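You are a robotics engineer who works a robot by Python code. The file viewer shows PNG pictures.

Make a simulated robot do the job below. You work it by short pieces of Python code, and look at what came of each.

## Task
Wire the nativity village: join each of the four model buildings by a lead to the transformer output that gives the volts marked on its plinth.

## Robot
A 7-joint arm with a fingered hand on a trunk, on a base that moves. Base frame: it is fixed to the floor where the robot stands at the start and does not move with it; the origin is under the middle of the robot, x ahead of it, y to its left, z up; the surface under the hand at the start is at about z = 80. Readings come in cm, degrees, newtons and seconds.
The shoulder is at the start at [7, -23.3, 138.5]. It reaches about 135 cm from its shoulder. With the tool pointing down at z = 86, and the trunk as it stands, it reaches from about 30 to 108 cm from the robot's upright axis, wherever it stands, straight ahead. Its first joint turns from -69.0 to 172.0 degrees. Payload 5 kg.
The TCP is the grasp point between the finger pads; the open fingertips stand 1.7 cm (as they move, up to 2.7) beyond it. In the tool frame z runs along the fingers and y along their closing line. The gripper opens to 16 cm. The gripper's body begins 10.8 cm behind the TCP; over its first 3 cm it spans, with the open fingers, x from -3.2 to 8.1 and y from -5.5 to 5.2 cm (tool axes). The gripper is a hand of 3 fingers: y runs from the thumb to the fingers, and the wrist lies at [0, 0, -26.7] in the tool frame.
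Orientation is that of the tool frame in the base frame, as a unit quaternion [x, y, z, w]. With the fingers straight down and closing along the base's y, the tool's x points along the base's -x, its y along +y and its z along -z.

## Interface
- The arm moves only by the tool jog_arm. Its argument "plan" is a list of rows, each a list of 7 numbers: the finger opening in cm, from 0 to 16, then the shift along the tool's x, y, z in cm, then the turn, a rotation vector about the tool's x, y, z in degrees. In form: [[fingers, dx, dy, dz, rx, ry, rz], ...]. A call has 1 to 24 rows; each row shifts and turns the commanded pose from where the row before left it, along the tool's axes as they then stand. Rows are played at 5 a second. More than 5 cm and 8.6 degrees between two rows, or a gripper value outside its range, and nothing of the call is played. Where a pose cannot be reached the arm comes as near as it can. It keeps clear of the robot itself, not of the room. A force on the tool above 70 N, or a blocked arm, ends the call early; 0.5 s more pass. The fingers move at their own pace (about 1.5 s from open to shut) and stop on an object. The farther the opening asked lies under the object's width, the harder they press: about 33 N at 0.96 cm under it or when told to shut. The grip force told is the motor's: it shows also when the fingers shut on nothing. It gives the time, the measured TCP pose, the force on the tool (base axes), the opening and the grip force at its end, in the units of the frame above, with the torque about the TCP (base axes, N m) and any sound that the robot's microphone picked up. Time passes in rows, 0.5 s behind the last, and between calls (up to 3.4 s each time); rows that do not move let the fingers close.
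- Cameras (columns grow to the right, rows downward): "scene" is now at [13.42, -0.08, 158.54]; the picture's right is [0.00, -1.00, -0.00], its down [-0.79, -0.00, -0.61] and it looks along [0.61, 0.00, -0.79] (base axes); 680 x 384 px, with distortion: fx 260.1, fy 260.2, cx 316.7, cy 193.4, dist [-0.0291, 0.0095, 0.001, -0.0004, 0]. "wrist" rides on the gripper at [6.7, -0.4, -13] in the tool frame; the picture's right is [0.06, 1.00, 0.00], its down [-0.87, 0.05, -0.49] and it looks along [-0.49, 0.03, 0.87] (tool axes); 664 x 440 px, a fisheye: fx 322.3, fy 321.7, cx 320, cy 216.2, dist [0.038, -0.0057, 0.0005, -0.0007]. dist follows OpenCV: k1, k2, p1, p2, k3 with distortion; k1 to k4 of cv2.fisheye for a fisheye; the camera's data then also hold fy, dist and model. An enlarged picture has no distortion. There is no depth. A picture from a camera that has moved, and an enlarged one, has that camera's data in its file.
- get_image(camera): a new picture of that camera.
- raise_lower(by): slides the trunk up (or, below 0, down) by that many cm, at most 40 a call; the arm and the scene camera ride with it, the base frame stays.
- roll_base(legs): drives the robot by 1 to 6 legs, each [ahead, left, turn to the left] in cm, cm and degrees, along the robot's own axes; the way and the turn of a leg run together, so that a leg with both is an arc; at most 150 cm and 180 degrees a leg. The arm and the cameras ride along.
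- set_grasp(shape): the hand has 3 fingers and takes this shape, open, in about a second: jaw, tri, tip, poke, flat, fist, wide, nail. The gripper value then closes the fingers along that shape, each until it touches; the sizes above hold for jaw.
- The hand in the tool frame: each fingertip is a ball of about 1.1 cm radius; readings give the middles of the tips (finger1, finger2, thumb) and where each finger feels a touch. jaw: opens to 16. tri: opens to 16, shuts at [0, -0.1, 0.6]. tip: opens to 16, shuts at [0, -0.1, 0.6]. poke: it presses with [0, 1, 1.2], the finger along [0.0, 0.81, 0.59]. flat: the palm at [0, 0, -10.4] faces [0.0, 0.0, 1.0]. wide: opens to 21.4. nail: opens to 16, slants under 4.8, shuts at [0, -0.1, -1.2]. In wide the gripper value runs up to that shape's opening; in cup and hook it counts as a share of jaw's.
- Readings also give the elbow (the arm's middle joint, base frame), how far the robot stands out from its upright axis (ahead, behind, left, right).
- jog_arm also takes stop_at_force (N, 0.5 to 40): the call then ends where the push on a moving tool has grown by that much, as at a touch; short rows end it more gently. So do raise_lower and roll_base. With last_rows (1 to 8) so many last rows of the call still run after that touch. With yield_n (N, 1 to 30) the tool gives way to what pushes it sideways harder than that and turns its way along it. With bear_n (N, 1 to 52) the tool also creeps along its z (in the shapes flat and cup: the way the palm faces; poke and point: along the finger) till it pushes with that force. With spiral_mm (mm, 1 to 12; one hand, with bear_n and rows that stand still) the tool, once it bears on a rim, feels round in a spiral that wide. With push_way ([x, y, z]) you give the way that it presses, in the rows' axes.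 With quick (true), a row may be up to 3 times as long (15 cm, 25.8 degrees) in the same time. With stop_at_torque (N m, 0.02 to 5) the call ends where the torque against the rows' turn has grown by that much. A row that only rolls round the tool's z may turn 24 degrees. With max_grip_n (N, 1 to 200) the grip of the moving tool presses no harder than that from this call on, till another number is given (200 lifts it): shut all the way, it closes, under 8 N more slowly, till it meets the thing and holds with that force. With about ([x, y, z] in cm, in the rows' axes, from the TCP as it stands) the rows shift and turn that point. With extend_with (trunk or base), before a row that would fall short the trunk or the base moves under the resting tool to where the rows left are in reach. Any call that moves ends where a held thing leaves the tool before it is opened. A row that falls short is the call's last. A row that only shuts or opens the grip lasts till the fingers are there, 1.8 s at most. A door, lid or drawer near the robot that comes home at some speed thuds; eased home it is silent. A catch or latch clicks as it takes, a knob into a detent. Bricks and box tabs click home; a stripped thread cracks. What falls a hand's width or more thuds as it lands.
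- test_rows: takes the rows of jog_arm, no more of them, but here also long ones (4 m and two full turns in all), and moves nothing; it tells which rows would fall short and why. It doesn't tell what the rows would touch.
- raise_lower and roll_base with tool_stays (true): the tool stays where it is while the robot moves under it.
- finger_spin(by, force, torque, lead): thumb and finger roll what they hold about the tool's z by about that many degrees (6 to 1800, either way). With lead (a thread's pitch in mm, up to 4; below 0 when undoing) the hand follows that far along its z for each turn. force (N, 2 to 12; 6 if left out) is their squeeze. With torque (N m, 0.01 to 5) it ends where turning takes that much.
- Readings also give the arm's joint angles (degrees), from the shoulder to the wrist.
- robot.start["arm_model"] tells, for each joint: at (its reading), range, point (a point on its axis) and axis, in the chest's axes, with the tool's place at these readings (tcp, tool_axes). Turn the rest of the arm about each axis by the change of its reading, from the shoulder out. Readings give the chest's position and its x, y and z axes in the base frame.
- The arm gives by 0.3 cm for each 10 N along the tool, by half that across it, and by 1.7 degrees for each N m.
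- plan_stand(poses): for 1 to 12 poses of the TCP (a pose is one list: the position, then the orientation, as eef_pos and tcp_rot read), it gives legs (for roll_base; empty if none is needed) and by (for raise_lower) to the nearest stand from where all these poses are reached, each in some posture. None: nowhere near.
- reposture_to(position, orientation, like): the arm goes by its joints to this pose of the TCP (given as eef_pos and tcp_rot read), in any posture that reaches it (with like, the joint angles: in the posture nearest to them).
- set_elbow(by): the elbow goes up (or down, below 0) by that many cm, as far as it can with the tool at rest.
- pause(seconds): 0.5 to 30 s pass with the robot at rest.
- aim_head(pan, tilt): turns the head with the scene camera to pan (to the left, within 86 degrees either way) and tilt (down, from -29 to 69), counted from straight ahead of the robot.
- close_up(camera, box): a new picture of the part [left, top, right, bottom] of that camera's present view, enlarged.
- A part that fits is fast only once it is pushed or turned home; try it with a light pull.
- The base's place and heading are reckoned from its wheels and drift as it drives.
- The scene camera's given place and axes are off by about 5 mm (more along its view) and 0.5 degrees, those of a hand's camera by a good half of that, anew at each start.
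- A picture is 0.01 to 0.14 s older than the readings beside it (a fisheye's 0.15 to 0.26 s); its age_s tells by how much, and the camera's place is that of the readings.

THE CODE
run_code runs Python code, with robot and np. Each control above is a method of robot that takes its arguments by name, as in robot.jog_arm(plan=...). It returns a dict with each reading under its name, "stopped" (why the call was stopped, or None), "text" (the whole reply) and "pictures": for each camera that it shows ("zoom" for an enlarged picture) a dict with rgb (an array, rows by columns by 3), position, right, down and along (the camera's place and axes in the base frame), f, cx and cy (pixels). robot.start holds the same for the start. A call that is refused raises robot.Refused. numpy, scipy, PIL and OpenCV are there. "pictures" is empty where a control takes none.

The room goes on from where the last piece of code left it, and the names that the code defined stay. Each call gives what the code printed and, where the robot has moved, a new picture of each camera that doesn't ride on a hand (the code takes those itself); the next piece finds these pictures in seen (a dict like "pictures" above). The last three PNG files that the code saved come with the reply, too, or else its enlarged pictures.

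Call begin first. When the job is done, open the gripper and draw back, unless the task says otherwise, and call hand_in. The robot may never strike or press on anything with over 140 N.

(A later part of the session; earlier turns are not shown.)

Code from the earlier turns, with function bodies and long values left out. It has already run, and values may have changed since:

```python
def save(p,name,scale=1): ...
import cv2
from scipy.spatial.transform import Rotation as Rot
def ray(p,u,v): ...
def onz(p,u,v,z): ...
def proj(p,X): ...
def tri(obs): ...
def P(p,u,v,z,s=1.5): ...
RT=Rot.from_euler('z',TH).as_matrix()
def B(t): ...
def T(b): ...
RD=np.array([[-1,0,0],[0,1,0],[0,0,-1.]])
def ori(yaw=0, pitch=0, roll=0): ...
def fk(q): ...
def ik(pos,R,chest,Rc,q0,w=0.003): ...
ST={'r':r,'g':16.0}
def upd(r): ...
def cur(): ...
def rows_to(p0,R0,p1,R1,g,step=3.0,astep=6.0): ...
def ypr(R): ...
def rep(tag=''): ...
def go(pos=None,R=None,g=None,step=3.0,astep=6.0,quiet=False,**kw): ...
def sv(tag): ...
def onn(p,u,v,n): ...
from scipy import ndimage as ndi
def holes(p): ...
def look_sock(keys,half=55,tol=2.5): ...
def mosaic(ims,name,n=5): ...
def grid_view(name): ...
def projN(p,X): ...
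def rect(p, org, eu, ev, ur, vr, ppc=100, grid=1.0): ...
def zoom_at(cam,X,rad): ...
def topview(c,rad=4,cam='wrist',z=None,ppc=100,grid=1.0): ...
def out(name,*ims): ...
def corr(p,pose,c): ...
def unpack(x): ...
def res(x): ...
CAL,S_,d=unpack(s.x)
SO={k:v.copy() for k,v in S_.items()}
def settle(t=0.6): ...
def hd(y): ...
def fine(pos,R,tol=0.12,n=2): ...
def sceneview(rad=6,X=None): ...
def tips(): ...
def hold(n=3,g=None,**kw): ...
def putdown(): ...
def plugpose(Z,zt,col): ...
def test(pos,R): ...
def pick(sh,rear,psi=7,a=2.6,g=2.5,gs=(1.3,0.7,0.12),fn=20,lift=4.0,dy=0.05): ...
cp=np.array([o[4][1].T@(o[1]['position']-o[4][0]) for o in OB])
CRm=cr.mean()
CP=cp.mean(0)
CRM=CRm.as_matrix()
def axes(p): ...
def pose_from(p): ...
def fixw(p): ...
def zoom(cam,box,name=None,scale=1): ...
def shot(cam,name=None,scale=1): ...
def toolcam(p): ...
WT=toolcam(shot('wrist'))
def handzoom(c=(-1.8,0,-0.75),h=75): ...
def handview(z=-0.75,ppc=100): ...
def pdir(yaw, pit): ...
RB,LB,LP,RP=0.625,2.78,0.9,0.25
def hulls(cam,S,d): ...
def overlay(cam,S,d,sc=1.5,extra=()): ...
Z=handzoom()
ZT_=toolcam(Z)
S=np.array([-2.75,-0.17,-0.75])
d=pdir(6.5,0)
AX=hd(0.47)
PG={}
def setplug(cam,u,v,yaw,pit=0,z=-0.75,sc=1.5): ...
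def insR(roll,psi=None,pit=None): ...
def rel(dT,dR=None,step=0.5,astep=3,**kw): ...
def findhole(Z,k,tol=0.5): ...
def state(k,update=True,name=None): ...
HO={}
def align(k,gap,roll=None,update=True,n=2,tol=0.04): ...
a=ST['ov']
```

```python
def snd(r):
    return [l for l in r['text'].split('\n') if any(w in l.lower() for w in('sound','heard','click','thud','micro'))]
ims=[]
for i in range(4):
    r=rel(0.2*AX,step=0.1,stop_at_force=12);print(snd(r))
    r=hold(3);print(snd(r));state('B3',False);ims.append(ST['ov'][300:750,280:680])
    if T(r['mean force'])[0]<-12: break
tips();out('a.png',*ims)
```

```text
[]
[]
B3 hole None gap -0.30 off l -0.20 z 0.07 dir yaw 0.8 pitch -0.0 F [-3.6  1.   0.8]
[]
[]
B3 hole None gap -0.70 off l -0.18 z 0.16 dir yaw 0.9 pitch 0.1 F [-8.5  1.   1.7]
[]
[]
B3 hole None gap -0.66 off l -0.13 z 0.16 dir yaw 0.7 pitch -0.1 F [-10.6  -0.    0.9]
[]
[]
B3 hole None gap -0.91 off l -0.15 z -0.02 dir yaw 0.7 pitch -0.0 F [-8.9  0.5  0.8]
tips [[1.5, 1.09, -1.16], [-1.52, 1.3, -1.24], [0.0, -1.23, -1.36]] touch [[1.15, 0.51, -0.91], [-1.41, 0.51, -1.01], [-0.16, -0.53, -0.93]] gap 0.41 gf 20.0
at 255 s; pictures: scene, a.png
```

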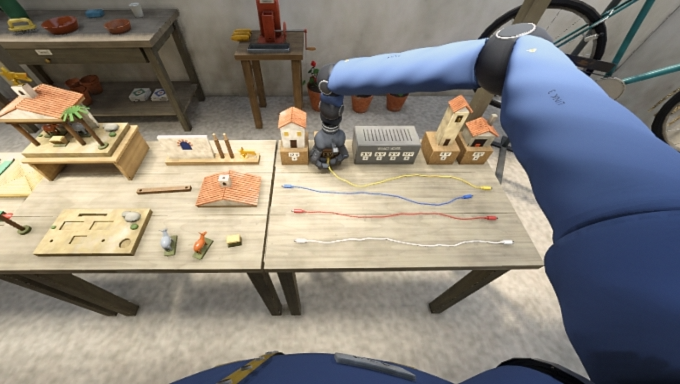

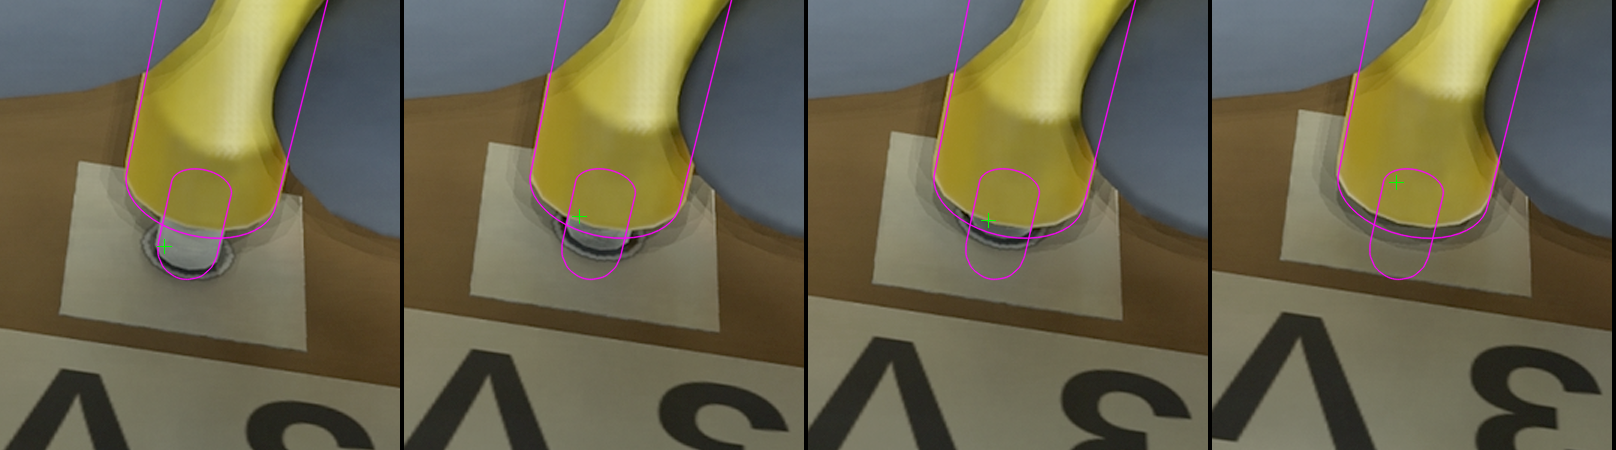

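```python
ims=[]
for i in range(4):
    r=rel(0.12*AX,step=0.06,stop_at_force=10);s1=snd(r)
    r=hold(3);print(s1,snd(r));state('B3',False);ims.append(ST['ov'][300:750,280:680])
    if T(r['mean force'])[0]<-16: break
tips();out('a.png',*ims);out('b.png',sceneview(9))
```

```text
['heard: snap'] []
B3 hole None gap -0.90 off l -0.14 z 0.05 dir yaw 0.7 pitch 0.0 F [-9.1 -0.   1.2]
[] []
B3 hole None gap -1.03 off l -0.17 z 0.14 dir yaw 0.7 pitch 0.1 F [-8.6 -0.3  2. ]
[] []
B3 hole None gap -1.06 off l -0.18 z 0.14 dir yaw 0.7 pitch 0.1 F [-13.9  -0.3   2.3]
[] []
B3 hole None gap -1.05 off l -0.07 z 0.18 dir yaw 0.8 pitch 0.0 F [-18.   -0.3   3.7]
tips [[1.5, 1.09, -1.16], [-1.52, 1.3, -1.24], [-0.03, -1.32, -1.47]] touch [[1.08, 0.5, -0.88], [-1.39, 0.6, -1.02], [-0.22, -0.5, -0.92]] gap 0.45 gf 20.0
at 261 s; pictures: scene, a.png, b.png
```

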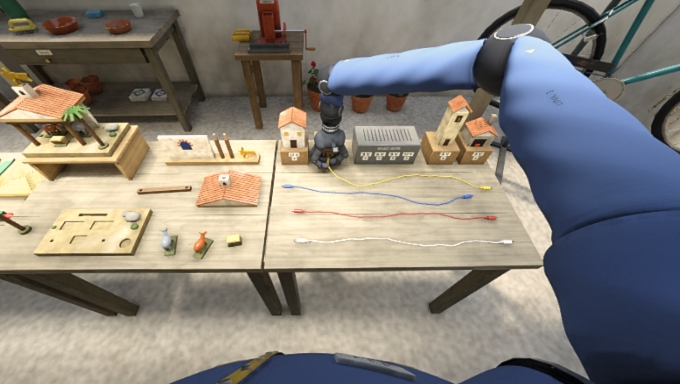

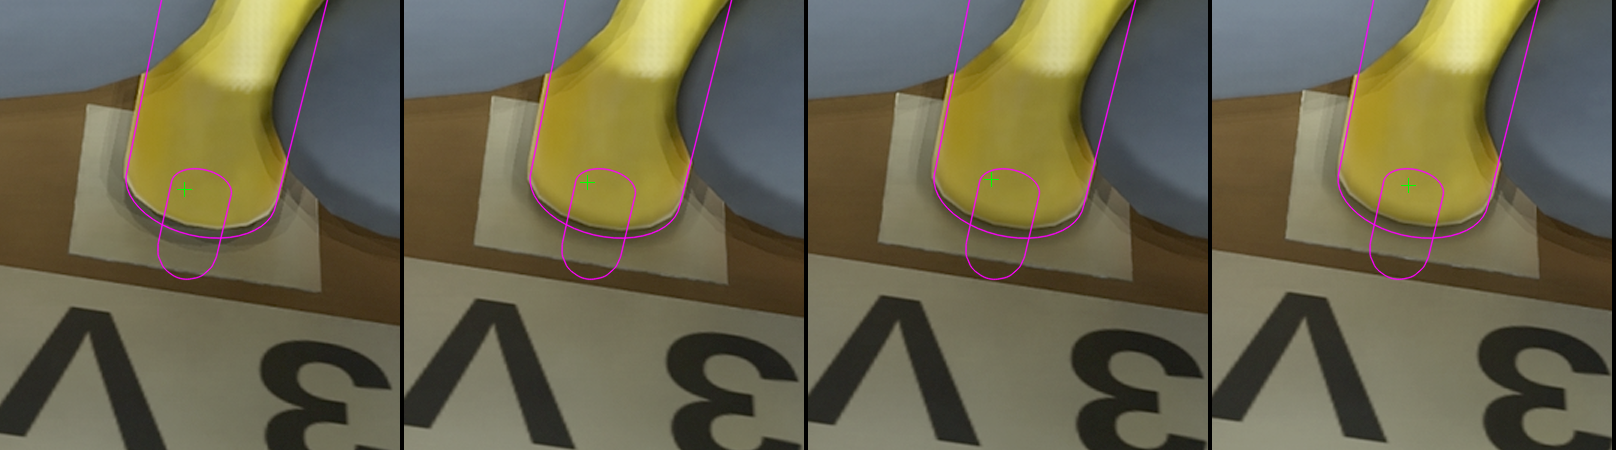

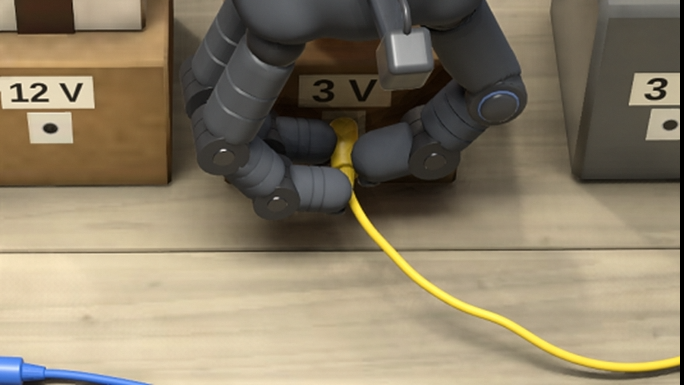

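```python
def force(): return T(hold(3)['mean force'])
def relax(k,pull=2.0):
    for i in range(6):
        F=force()
        if F[0]>pull*0.6: break
        d=np.clip((F[0]-pull)/55,-0.3,-0.05)
        rel(d*AX+np.array([0,np.clip(F[1]/80,-.05,.05),np.clip(F[2]/60,-.06,.06)]),step=0.1)
    state(k,False);print('pull',F)
    a=ST['ov']
    rel(np.clip(F[0]/50,0,0.1)*AX,step=0.1);print('rest',force())
    return a
def release(g=2.6,up=6,roll=0):
    hold(5,g=g);print('open F',force());tips()
    P0,R0=ST['pose'];u=-T(R0[:,2])
    rel(-0.4*AX+0.4*u,step=0.3,stop_at_force=4)
    rel(2.2*u-0.4*AX,step=0.5,stop_at_force=4)
    rel(np.array([-3,0,up-2.6]),step=1)
    settle();rep()
a=relax('B3')
release()
out('a.png',a[200:900,150:850]);out('b.png',sceneview(9,SO['B3']))
Z=zoom_at('wrist',B(SO['B3']),5);save(Z,'c.png')
```

```text
B3 hole None gap -1.05 off l -0.13 z -0.00 dir yaw 0.7 pitch -0.3 F [ 2.6  0.  -0.7]
pull [ 2.63  0.03 -0.68]
rest [ 1.07  1.27 -0.8 ]
open F [ 0.09 -0.09 -0.24]
tips [[1.45, 2.34, -1.23], [-1.52, 2.39, -1.2], [0.06, -2.45, -1.29]] touch None gap 2.63 gf 0.0
 t 274.3 pos [81.84 -5.73 89.15] ypr [ 7.9 -0.1 -0.1] F [0.  0.2 0. ] gap 2.63 gf 0.0 q [92, 20, -110, 86, -70, 3, 58]
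at 274 s; pictures: scene, a.png, b.png, c.png
```

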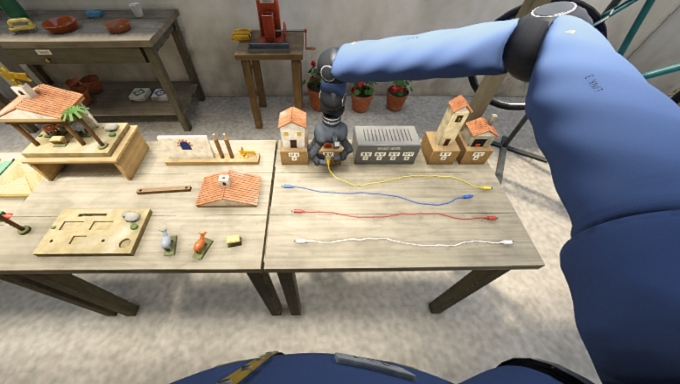

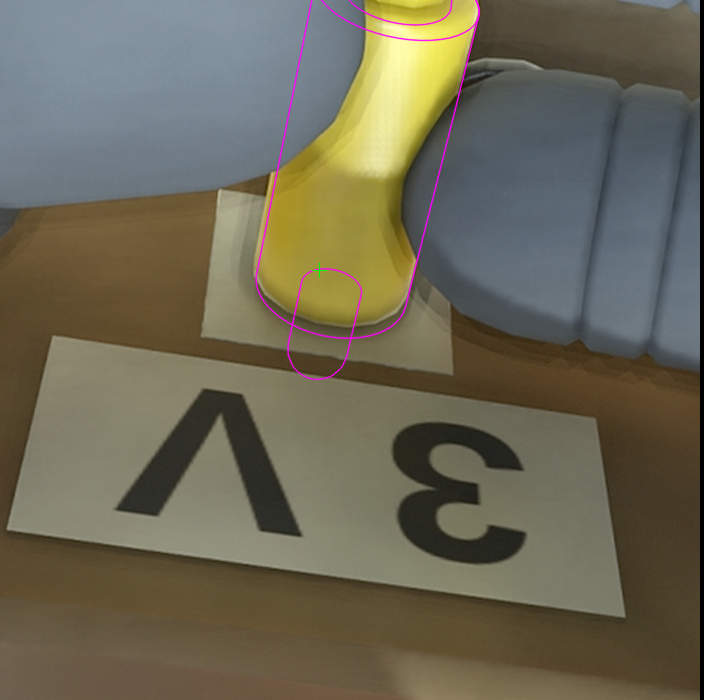

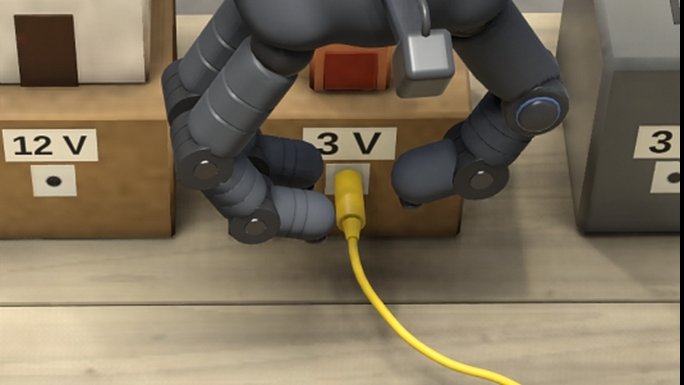

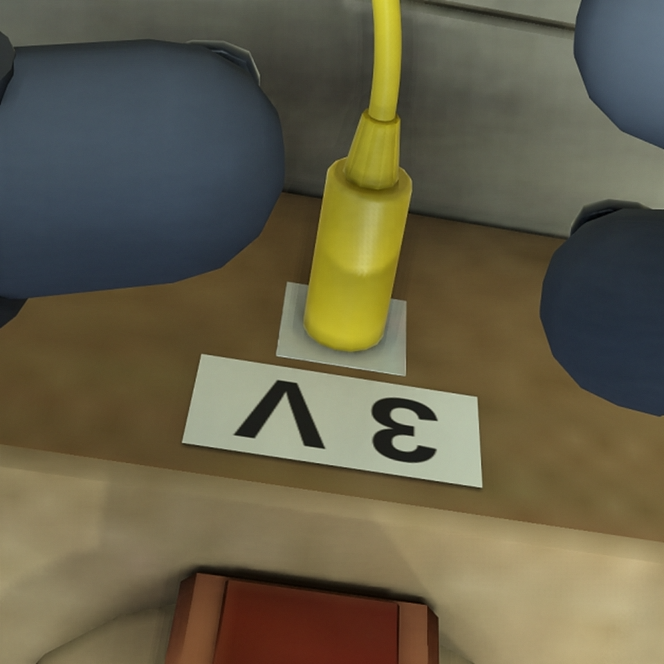

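```python
go((74,-12,92),ori(0),g=4,quiet=True)
go((75,-66,88),ori(-90),quiet=True)
go((77,-66.5,85.5),ori(-90));settle()
out('a.png',topview((77,-67),rad=4))
```

```text
t 281.1 pos [ 77.14 -66.26  85.56] ypr [-89.8   0.4  -0. ] F [-1.   0.4 -0.4] gap 3.72 gf 0.0 q [91, 60, -114, 76, -68, 5, 107]
at 282 s; pictures: scene, a.png
```

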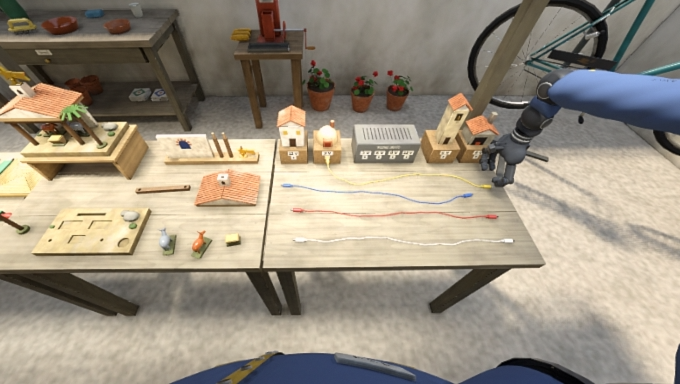

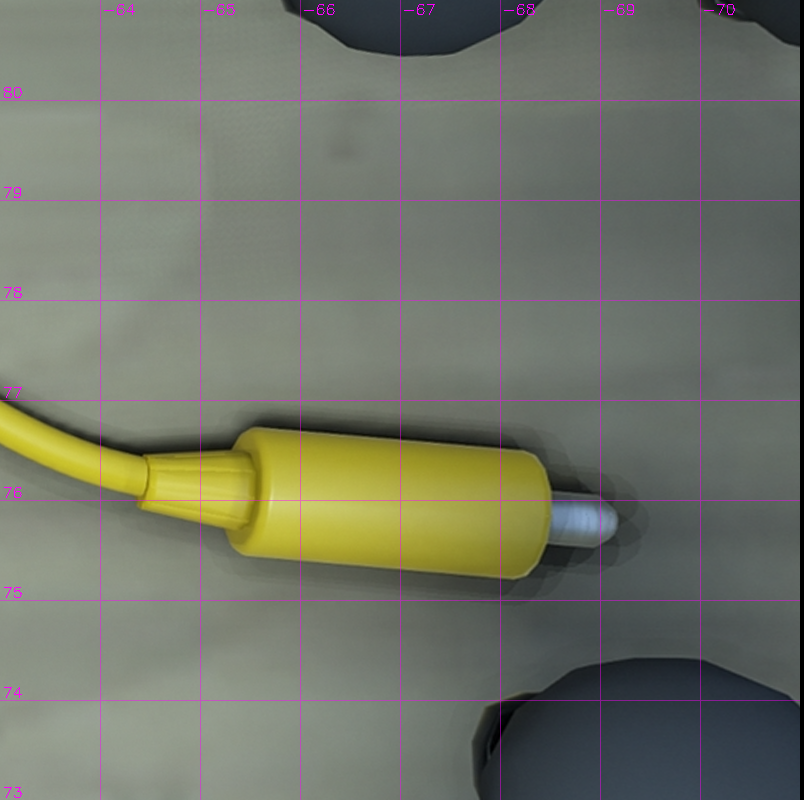

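```python
def pick(sh,rear,psi=7,a=2.62,g=2.5,gs=(1.3,0.7,0.12),fn=20,lift=4.0,dy=0.05):
    sh=np.array([sh[0],sh[1],0.]);rear=np.array([rear[0],rear[1],0.])
    d=sh-rear;yw=np.degrees(np.arctan2(d[1],d[0]));print('plug yaw',yw,'len',np.linalg.norm(d))
    c=(sh+rear)/2-(a-1.39)*hd(yw)+dy*hd(yw+90);R=ori(yw+psi)
    hold(4,g=g)
    P0,R0=ST['pose']
    rel(np.array([c[0],c[1],max(82.2,min(T(P0)[2],86))])-T(P0),R,step=1.5,astep=5)
    rel([0,0,0]) if False else None
    settle(0.5);shot('wrist');P0,R0=ST['pose']
    e=np.array([c[0],c[1],81.3])-T(P0);e[:2]*=0.6
    rel(e,R,step=1.0);settle(0.5);shot('wrist')
    rel([0,0,-1.8],step=0.25,stop_at_force=2.5)
    hold(3,bear_n=3);rep('down')
    a_=handview(z=-0.77)
    for gg in gs: hold(4,g=gg,max_grip_n=fn,bear_n=3)
    rep('shut');tips()
    rel([0,0,1.0],step=0.4);rel([0,0,lift-1],step=0.8);settle();rep('up');tips()
    return a_,handview(z=-0.75)
out('a.png',*pick((75.85,-68.25),(76.08,-65.48)))
```

```text
plug yaw -94.74652314342772 len 2.7795323347642458
STOP stopped in row 8: the force on the tool changed by as much as was asked; the commanded pose now lies on the row's line, as far along as the tool got
down t 290.7 pos [ 76.11 -65.7   79.78] ypr [-87.9  -0.2   0. ] F [-0.1 -0.1  2.9] gap 2.5 gf 0.1 q [87, 59, -115, 76, -63, 5, 105] 
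shut t 294.5 pos [ 75.97 -65.69  79.95] ypr [-87.9  -0.2   0. ] F [0.5 0.1 2.6] gap 0.33 gf 20.2 q [87, 59, -115, 76, -63, 5, 105] 
tips [[1.47, 1.13, -1.23], [-1.51, 1.24, -1.3], [-0.09, -1.22, -1.46]] touch [[0.85, 0.63, -1.05], [-1.44, 0.45, -0.98], [-0.24, -0.38, -1.09]] gap 0.33 gf 20.2
up t 297.6 pos [ 76.12 -65.71  83.79] ypr [-88.   -0.2  -0.1] F [ 0.3 -0.   0.1] gap 0.03 gf 9.3 q [90, 61, -113, 78, -67, 4, 105] 
tips [[1.52, 0.34, -1.4], [-1.53, 1.29, -1.05], [0.01, -1.11, -1.4]] touch [None, [-1.22, 0.67, -0.8], [-0.39, -0.3, -0.71]] gap 0.03 gf 9.3
at 298 s; pictures: scene, a.png
```

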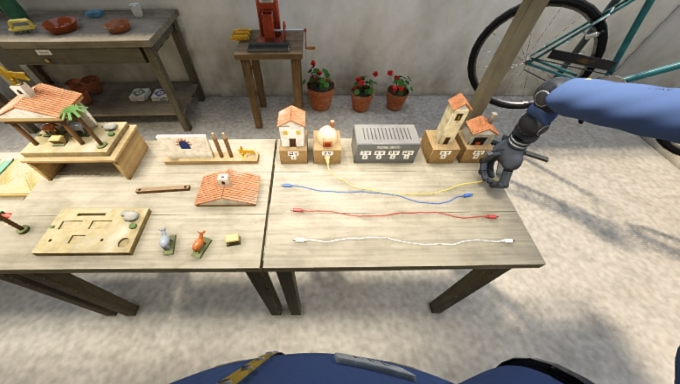

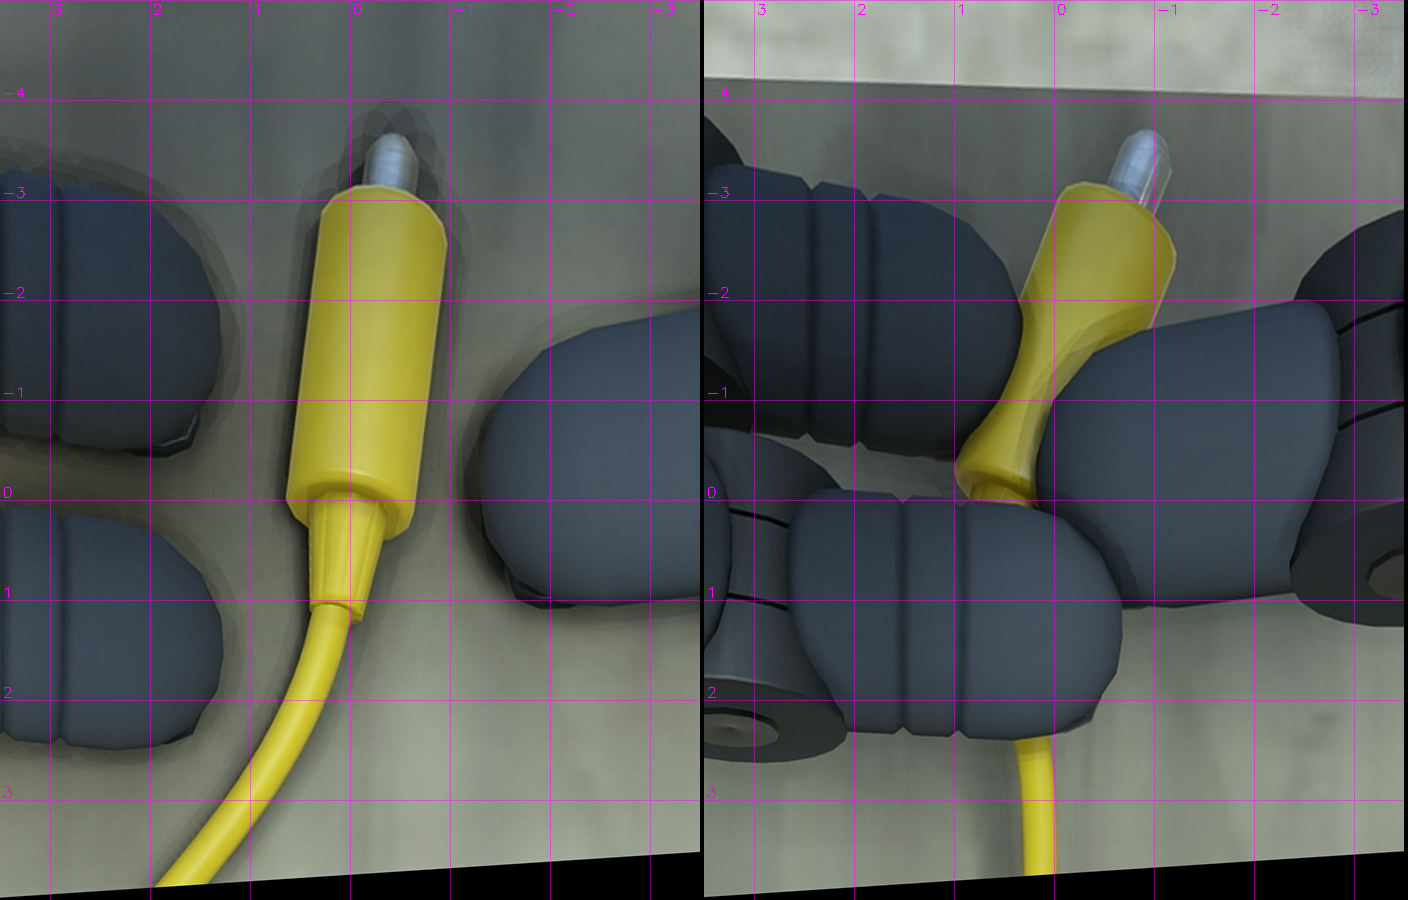

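```python
def putdown():
    shot('wrist');z=T(ST['pose'][0])[2]
    rel([0,0,81.2-z],step=0.7)
    rel([0,0,-1.6],step=0.2,stop_at_force=2)
    hold(5,g=2.6)
    rel([0,0,3.0],step=0.6);settle()
putdown()
out('a.png',topview((76,-67),rad=4))
```

```text
STOP stopped in row 8: the force on the tool changed by as much as was asked; the commanded pose now lies on the row's line, as far along as the tool got
at 305 s; pictures: scene, a.png
```

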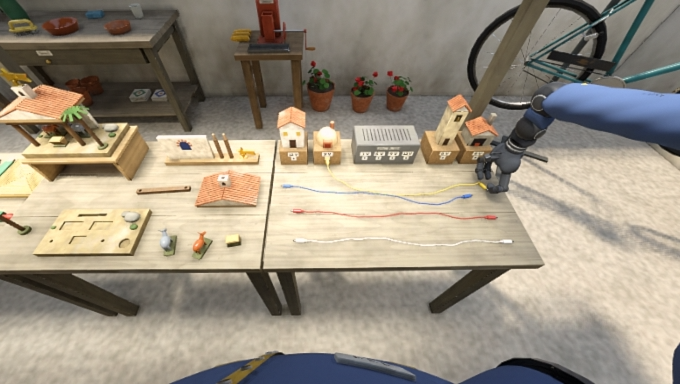

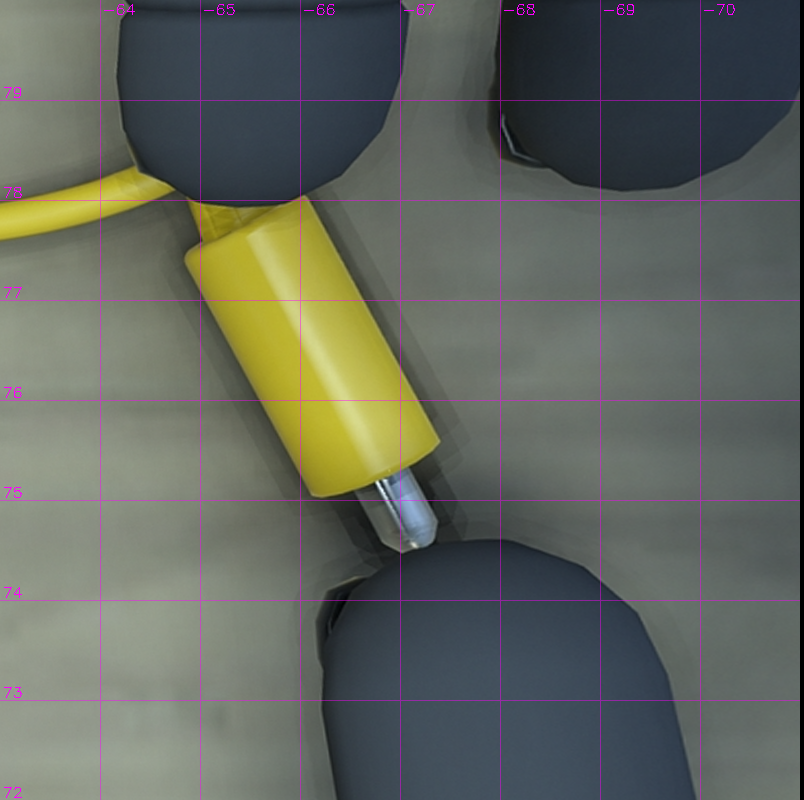

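```python
rel([0,0,2],step=1)
print(test((77.5,-65.5,80),ori(-145)))
go((77.2,-65.7,85),ori(-145),g=3.5);settle()
out('a.png',topview((77,-66),rad=4))
```

```text
every row is in reach
 t 308.3 pos [ 77.25 -65.69  85.14] ypr [-145.1    0.3   -0. ] F [-0.1 -0.3 -0.1] gap 3.15 gf 0.0 q [85, 61, -104, 76, -72, 2, 160]
at 309 s; pictures: scene, a.png
```

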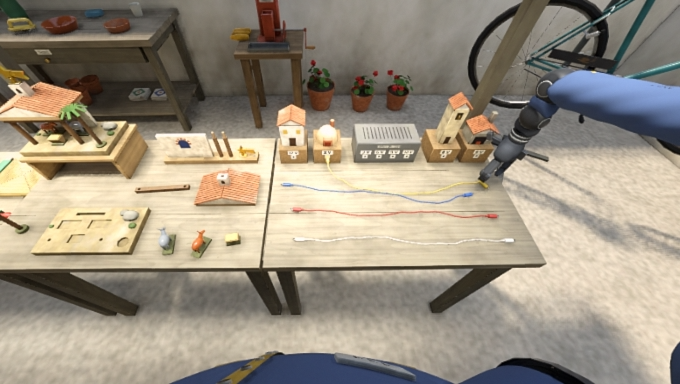

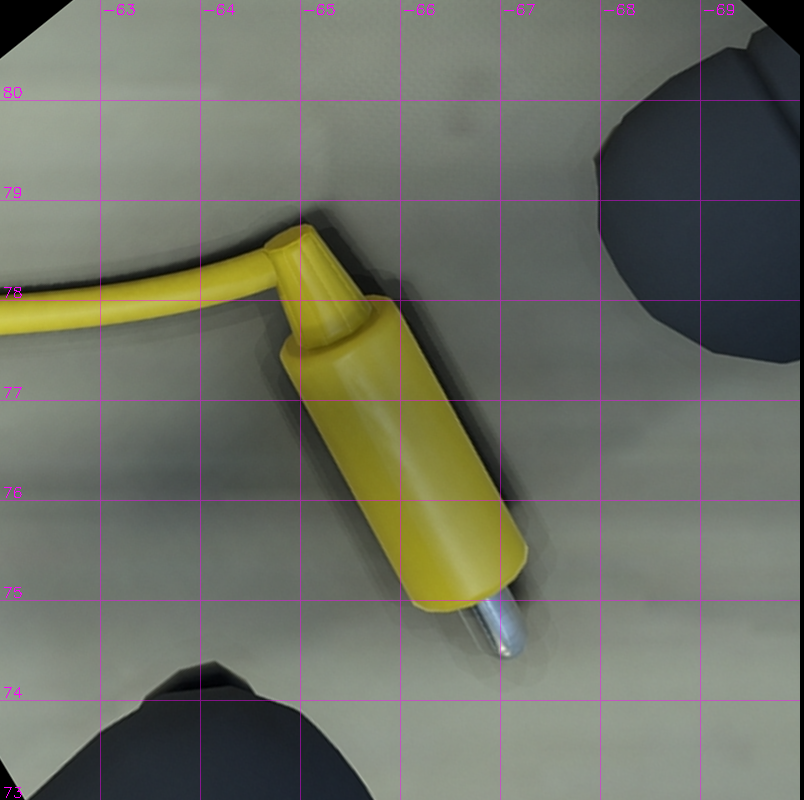

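```python
out('a.png',*pick((75.245,-66.705),(77.70,-65.37),a=2.45,lift=2.5))
```

```text
plug yaw -151.4631747381076 len 2.794503533724725
STOP stopped in row 8: the force on the tool changed by as much as was asked; the commanded pose now lies on the row's line, as far along as the tool got
down t 316.4 pos [ 77.6  -65.56  79.76] ypr [-144.3   -0.1    0.1] F [-0.1 -0.2  1.6] gap 2.58 gf 0.1 q [80, 59, -103, 72, -67, 1, 158] 
shut t 319.9 pos [ 77.54 -65.65  79.83] ypr [-144.3   -0.1    0.1] F [ 0.7 -0.2  3.4] gap 0.53 gf 20.8 q [80, 59, -103, 72, -67, 1, 158] 
tips [[1.46, 1.16, -1.32], [-1.48, 1.19, -1.33], [-0.02, -1.44, -1.53]] touch [[1.12, 0.54, -0.94], [-1.41, 0.48, -1.11], [-0.2, -0.44, -1.13]] gap 0.53 gf 20.8
up t 322.2 pos [ 77.46 -65.52  82.14] ypr [-144.3   -0.4    0.1] F [-0.2 -0.3 -0.1] gap 0.43 gf 14.0 q [80, 60, -101, 74, -70, 0, 158] 
tips [[1.52, 1.15, -1.16], [-1.48, 1.21, -1.24], [0.0, -1.44, -1.46]] touch [[1.11, 0.51, -0.86], [-1.48, 0.35, -1.01], [-0.22, -0.57, -1.05]] gap 0.43 gf 14.0
at 322 s; pictures: scene, a.png
```

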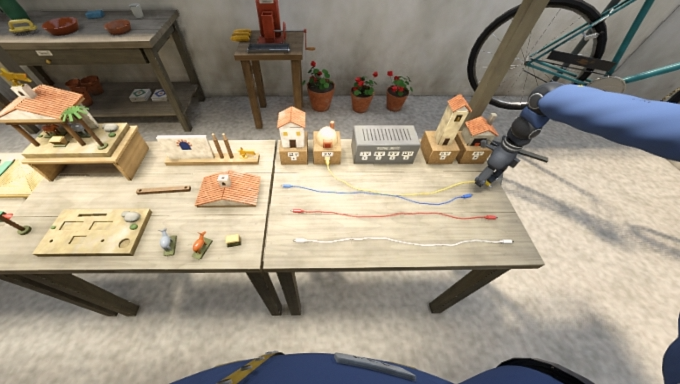

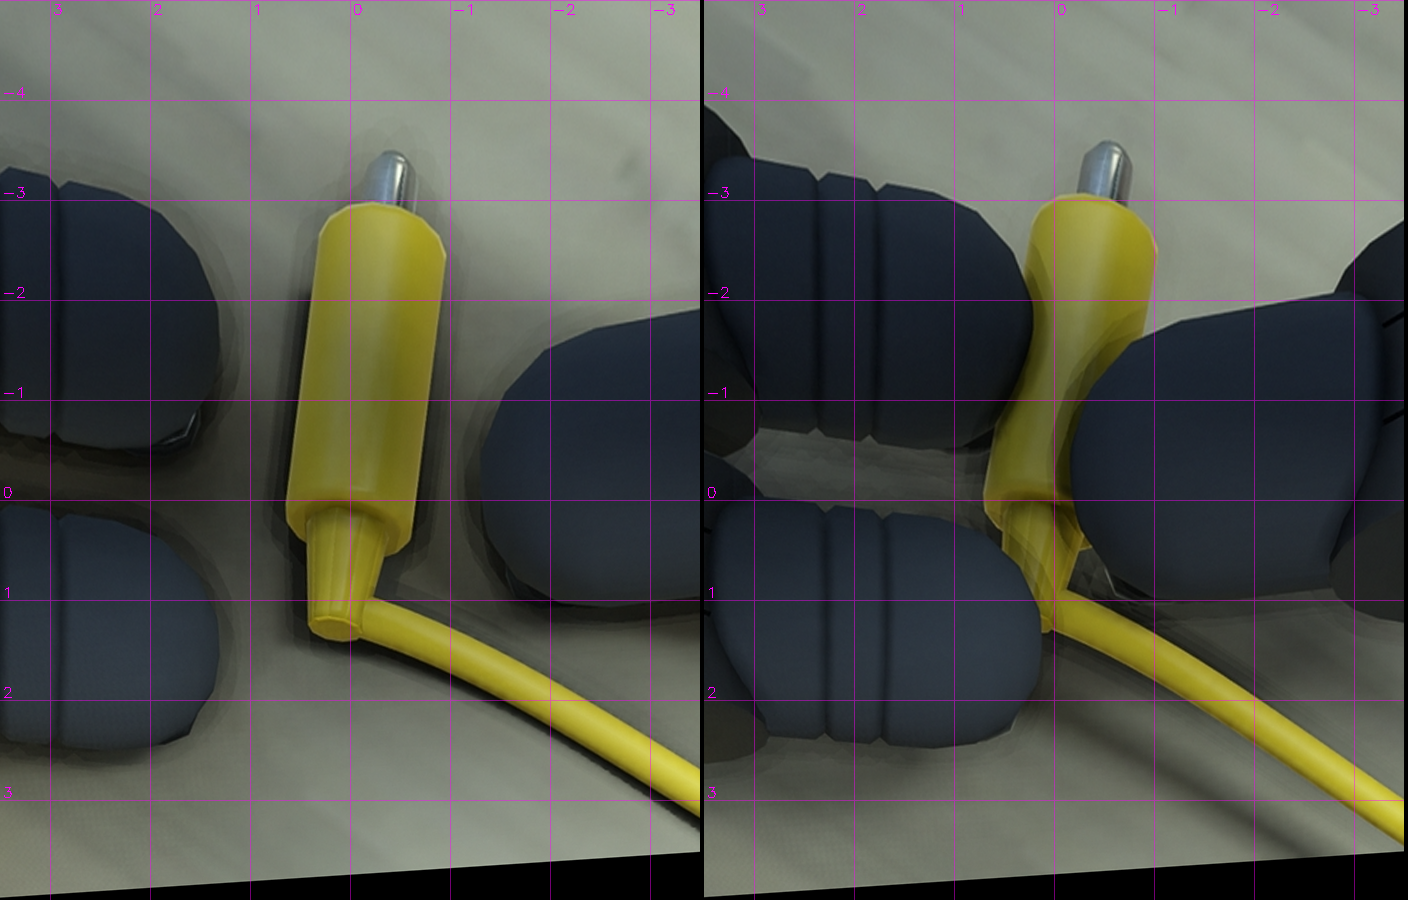

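```python
def chk():
    r=ST['r'];t=r.get('touch');return t is not None and all(x is not None for x in t)
go((77,-61,86),ori(-80),step=1.5,astep=4);print(chk())
go((79,-50,86.5),ori(-10),step=1.5,astep=4);print(chk())
go((81,-30,86),ori(9),step=1.5,astep=4);print(chk())
go((82,-20.4,83.2),ori(9.4),step=1.2,astep=4);settle();tips()
Z=handzoom((-2.6,0,-0.75),80);ZT_=toolcam(Z)
d=pdir(9,0);out('a.png',overlay(ZT_,np.array([-2.6,-0.4,-0.75]),d))
```

```text
t 325.8 pos [ 76.93 -60.9   85.89] ypr [-80.4   0.1  -0.5] F [ 0.7 -0.6  0.1] gap 0.43 gf 13.8 q [87, 59, -107, 80, -71, 1, 101] 
True
 t 329.8 pos [ 79.28 -50.11  86.56] ypr [-9.8 -0.2  0. ] F [-0.8 -0.2  0.9] gap 0.43 gf 14.0 q [93, 53, -114, 86, -69, 3, 42] 
True
 t 333.1 pos [ 80.85 -29.93  86.04] ypr [ 8.7 -0.  -0.1] F [ 0.6  0.3 -0.6] gap 0.43 gf 13.9 q [93, 40, -114, 91, -68, 1, 42] 
True
 t 335.3 pos [ 82.06 -20.3   83.34] ypr [ 9.2  0.3 -0.1] F [-0.6  0.5  0.1] gap 0.43 gf 13.7 q [90, 31, -113, 88, -67, 0, 47] 
tips [[1.52, 1.15, -1.16], [-1.48, 1.21, -1.24], [0.0, -1.44, -1.46]] touch [[1.05, 0.57, -0.87], [-1.41, 0.45, -1.04], [-0.14, -0.47, -0.94]] gap 0.43 gf 13.6
at 336 s; pictures: scene, a.png
```

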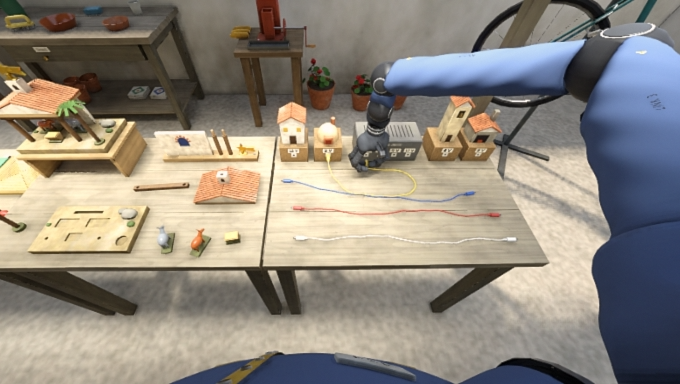

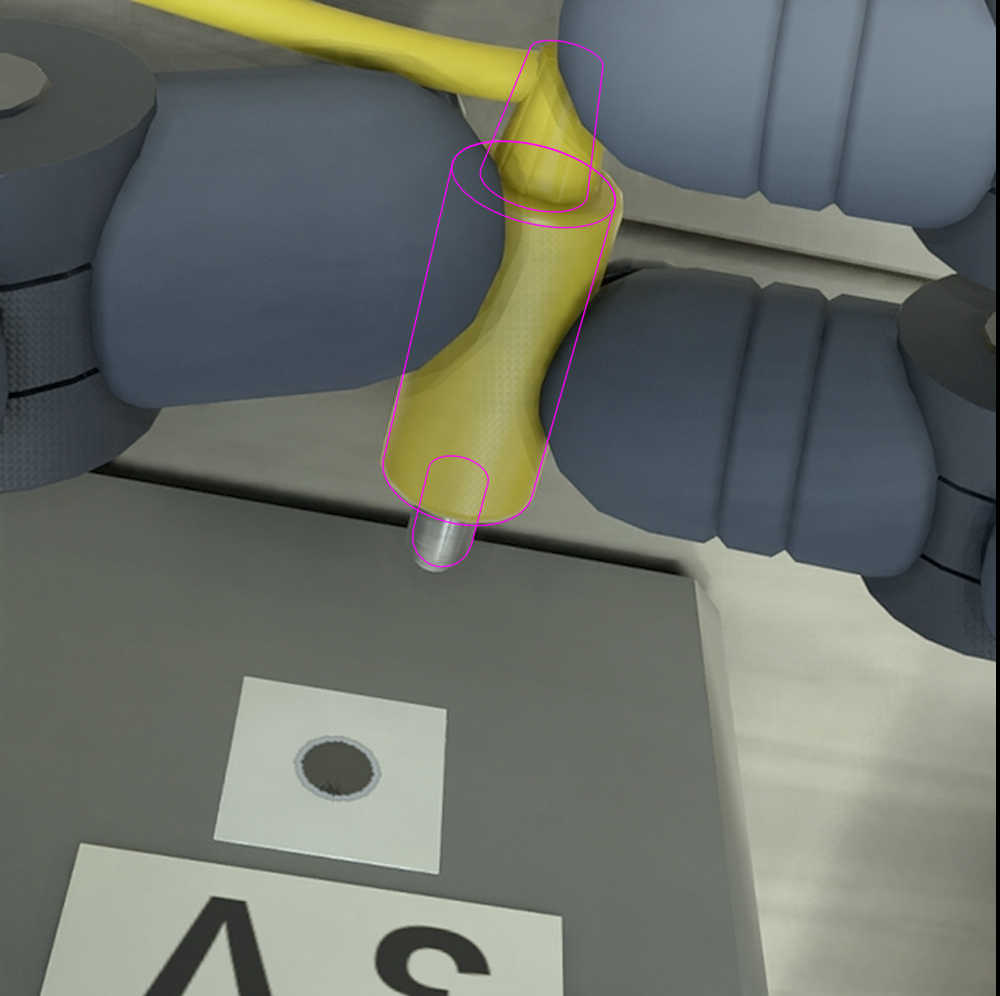

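```python
def align(k,gap,roll):
    settle(0.5);state(k);P0,R0=ST['pose'];R1=insR(roll)
    tgt=B(HO.get(k,SO[k])-(gap+0.5)*AX)-R1@PG['tip']
    rel(T(tgt-P0),R1,step=0.6)
    for gain,gp in((0.6,gap+0.2),(0.5,gap)):
        settle(0.5);g_,lat=state(k)
        rel((g_-gp)*AX+np.array([lat[0],lat[1],lat[2]*gain]),step=0.3)
    settle(0.5);return state(k)
def start(k,gap,lat):
    rel(np.array([0,lat[1]*0.8,lat[2]*0.35])+(gap-0.35)*AX,step=0.3,stop_at_force=3)
    hold(3);state(k,False);a=ST['ov']
    rel(0.85*AX,step=0.1,stop_at_force=3)
    hold(3);state(k,False);tips()
    return a[250:850,200:750],ST['ov'][250:850,200:750]
setplug(ZT_,439,543,10)
g_,lat=align('T3',1.1,0);o=ST['ov'][250:850,200:750]
out('a.png',o,*start('T3',g_,lat))
```

```text
tip [-3.57 -0.57 -0.75] shoulder [-2.68 -0.41 -0.75]
T3 hole [ 88.45 -20.6   83.86] gap 2.70 off l -0.36 z -0.17 dir yaw -0.7 pitch 0.6 F [ 0.2  0.2 -0.1]
T3 hole [ 88.45 -20.72  83.78] gap 1.76 off l 0.07 z -0.06 dir yaw 0.4 pitch -0.2 F [-0.1 -0.  -0.5]
T3 hole [ 88.45 -20.54  83.84] gap 1.28 off l 0.03 z 0.05 dir yaw 0.4 pitch -0.2 F [ 0.1 -0.2 -0.5]
T3 hole [ 88.45 -20.75  83.99] gap 0.95 off l -0.03 z 0.10 dir yaw 0.4 pitch -0.2 F [-0.1  0.   0. ]
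T3 hole None gap 0.42 off l -0.19 z 0.09 dir yaw 0.4 pitch -0.2 F [ 0.2 -0.2  0. ]
STOP stopped in row 9: the force on the tool changed by as much as was asked; the commanded pose now lies on the row's line, as far along as the tool got
T3 hole None gap -0.30 off l -0.15 z 0.13 dir yaw 0.4 pitch -0.1 F [-0.3 -0.1 -0.2]
tips [[1.52, 1.15, -1.16], [-1.49, 1.17, -1.1], [-0.07, -1.37, -1.28]] touch [[1.0, 0.46, -0.61], [-1.38, 0.38, -0.94], [-0.33, -0.51, -0.88]] gap 0.22 gf 13.9
at 345 s; pictures: scene, a.png
```

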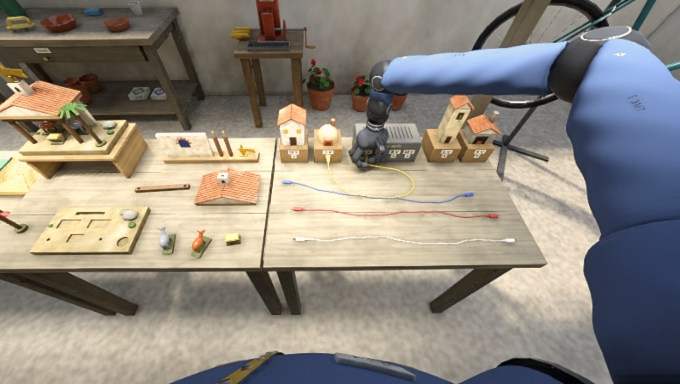

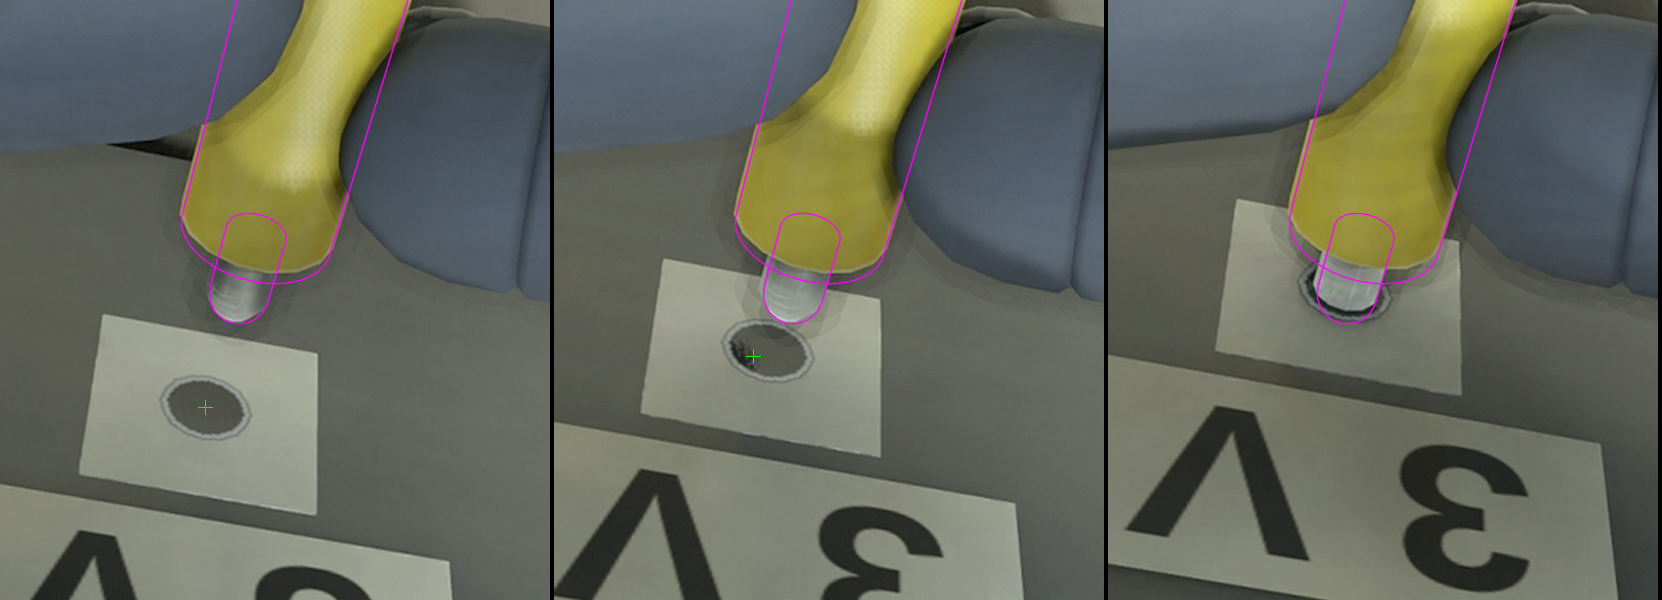

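```python
def push(k,n=9,fmax=16):
    ims=[];snap=False
    for i in range(n):
        r=rel((0.1 if snap else 0.18)*AX,step=0.09,stop_at_force=12);s1=snd(r)
        r=hold(3);s1+=snd(r);snap=snap or bool(s1)
        if s1: print(s1)
        state(k,False);print('   ',r.get('touch'),r['grasp_force']);ims.append(cv2.resize(ST['ov'][50:750,230:730],None,fx=0.6,fy=0.6,interpolation=cv2.INTER_AREA))
        if T(r['mean force'])[0]<-fmax or not chk() or (snap and T(r['mean force'])[0]<-13): break
    mosaic(ims,'a.png',5)
    return snap
print(push('T3'))
```

```text
T3 hole None gap -0.47 off l -0.05 z 0.24 dir yaw 0.3 pitch -0.3 F [-5.  -0.4 -0.3]
    [[0.99, 0.49, -0.64], [-1.38, 0.36, -1.02], [-0.32, -0.49, -0.8]] 19.6
T3 hole None gap -0.56 off l -0.04 z 0.03 dir yaw 0.5 pitch -0.1 F [-6.7  0.3  0.1]
    [[1.05, 0.56, -0.6], [-1.4, 0.38, -1.01], [-0.38, -0.57, -0.77]] 20.5
T3 hole None gap -0.54 off l -0.09 z 0.23 dir yaw 0.5 pitch -0.2 F [-10.1   0.6   0. ]
    [[1.14, 0.48, -0.54], [-1.43, 0.51, -0.99], [-0.36, -0.52, -0.8]] 20.1
T3 hole None gap -0.64 off l -0.10 z 0.17 dir yaw 0.4 pitch -0.2 F [-12.1   0.6  -0.6]
    [[1.16, 0.52, -0.58], [-1.38, 0.46, -0.87], [-0.32, -0.51, -0.82]] 20.2
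T3 hole None gap -0.80 off l -0.00 z 0.04 dir yaw 0.6 pitch -0.2 F [-13.2   0.7   0.7]
    [[1.19, 0.46, -0.58], [-1.4, 0.48, -0.96], [-0.29, -0.54, -0.79]] 19.9
['heard: snap']
T3 hole None gap -0.96 off l 0.02 z 0.15 dir yaw 0.5 pitch -0.2 F [-11.    0.8  -0.2]
    [[1.07, 0.54, -0.59], [-1.42, 0.51, -0.91], [-0.27, -0.47, -0.82]] 20.2
T3 hole None gap -1.00 off l -0.02 z 0.21 dir yaw 0.6 pitch -0.2 F [-14.7   0.3   2.1]
    [[1.04, 0.47, -0.68], [-1.36, 0.55, -1.07], [-0.27, -0.52, -0.85]] 19.6
True
at 355 s; pictures: scene, a.png
```

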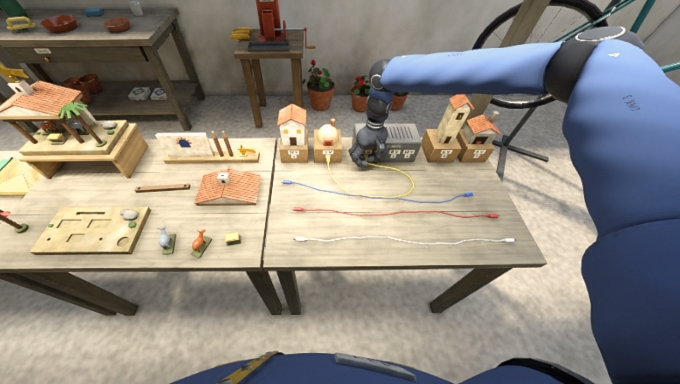

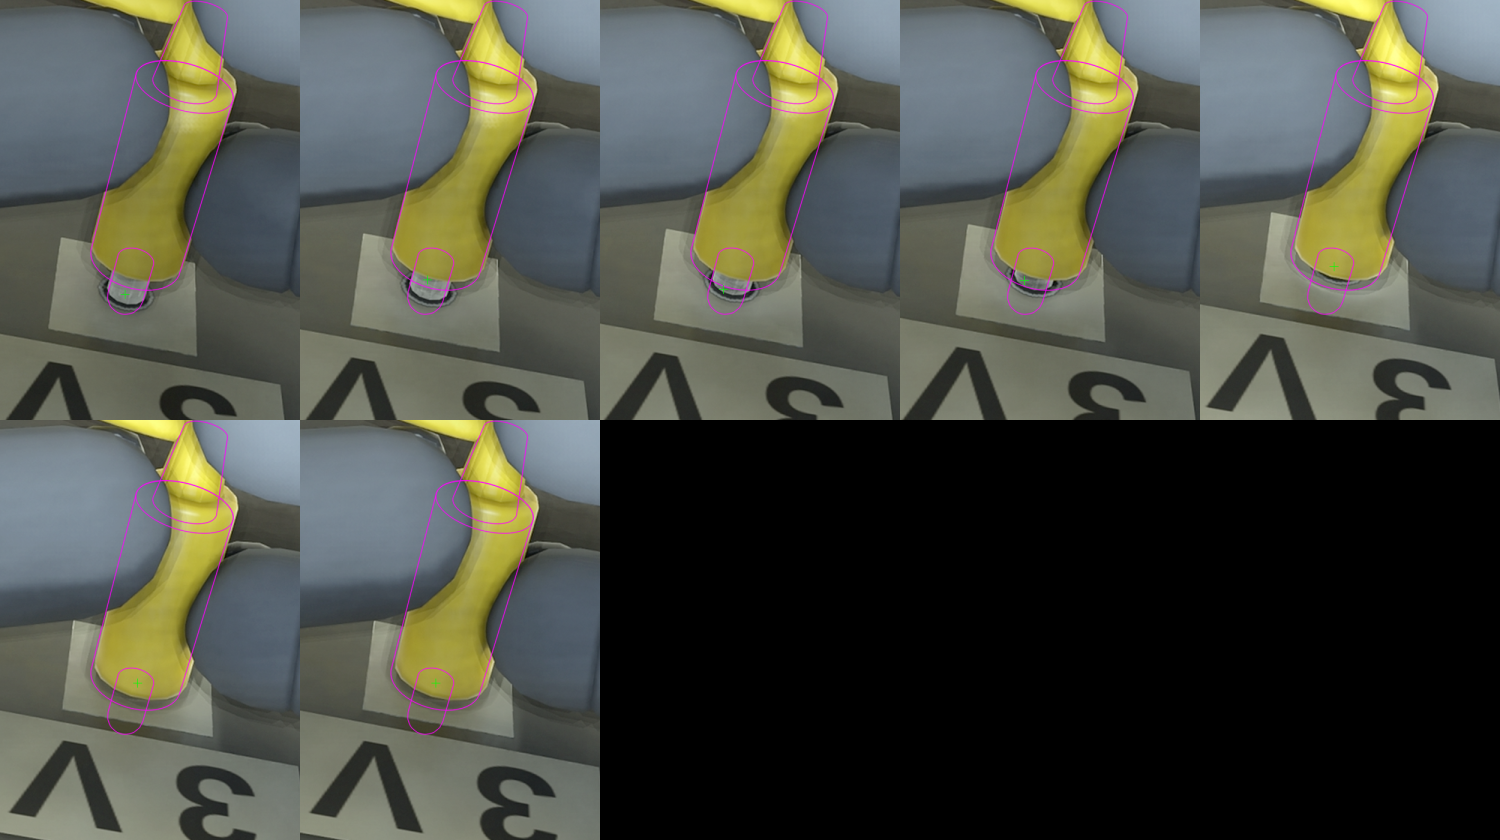

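```python
rel(0.07*AX,step=0.07,stop_at_force=8);print(force())
a=relax('T3')
hold(5,g=2.6);print('open F',force());tips()
rel(-5*AX,step=0.4,stop_at_force=3);settle();tips()
s=sceneview(12,SO['T3']+[-5,-4,-2])
rel([-1,0,6],step=0.6,stop_at_force=3);settle();tips()
out('a.png',s,sceneview(12,SO['T3']+[-5,-4,-2]))
shot('wrist','b.png',1.5);
```

```text
[-17.35  -0.03   2.23]
T3 hole None gap -1.08 off l -0.14 z -0.01 dir yaw 0.6 pitch -0.4 F [ 2.4  1.7 -0.6]
pull [ 2.37  1.65 -0.62]
rest [0.14 0.78 1.37]
open F [-0.13  0.05 -0.3 ]
tips [[1.53, 2.39, -1.21], [-1.48, 2.45, -1.24], [0.0, -2.63, -1.35]] touch None gap 2.53 gf 0.0
tips [[1.53, 2.39, -1.21], [-1.48, 2.45, -1.24], [0.0, -2.63, -1.35]] touch None gap 2.53 gf 0.0
tips [[1.53, 2.39, -1.21], [-1.48, 2.45, -1.24], [0.0, -2.63, -1.35]] touch None gap 2.53 gf 0.0
at 376 s; pictures: scene, a.png, b.png
```

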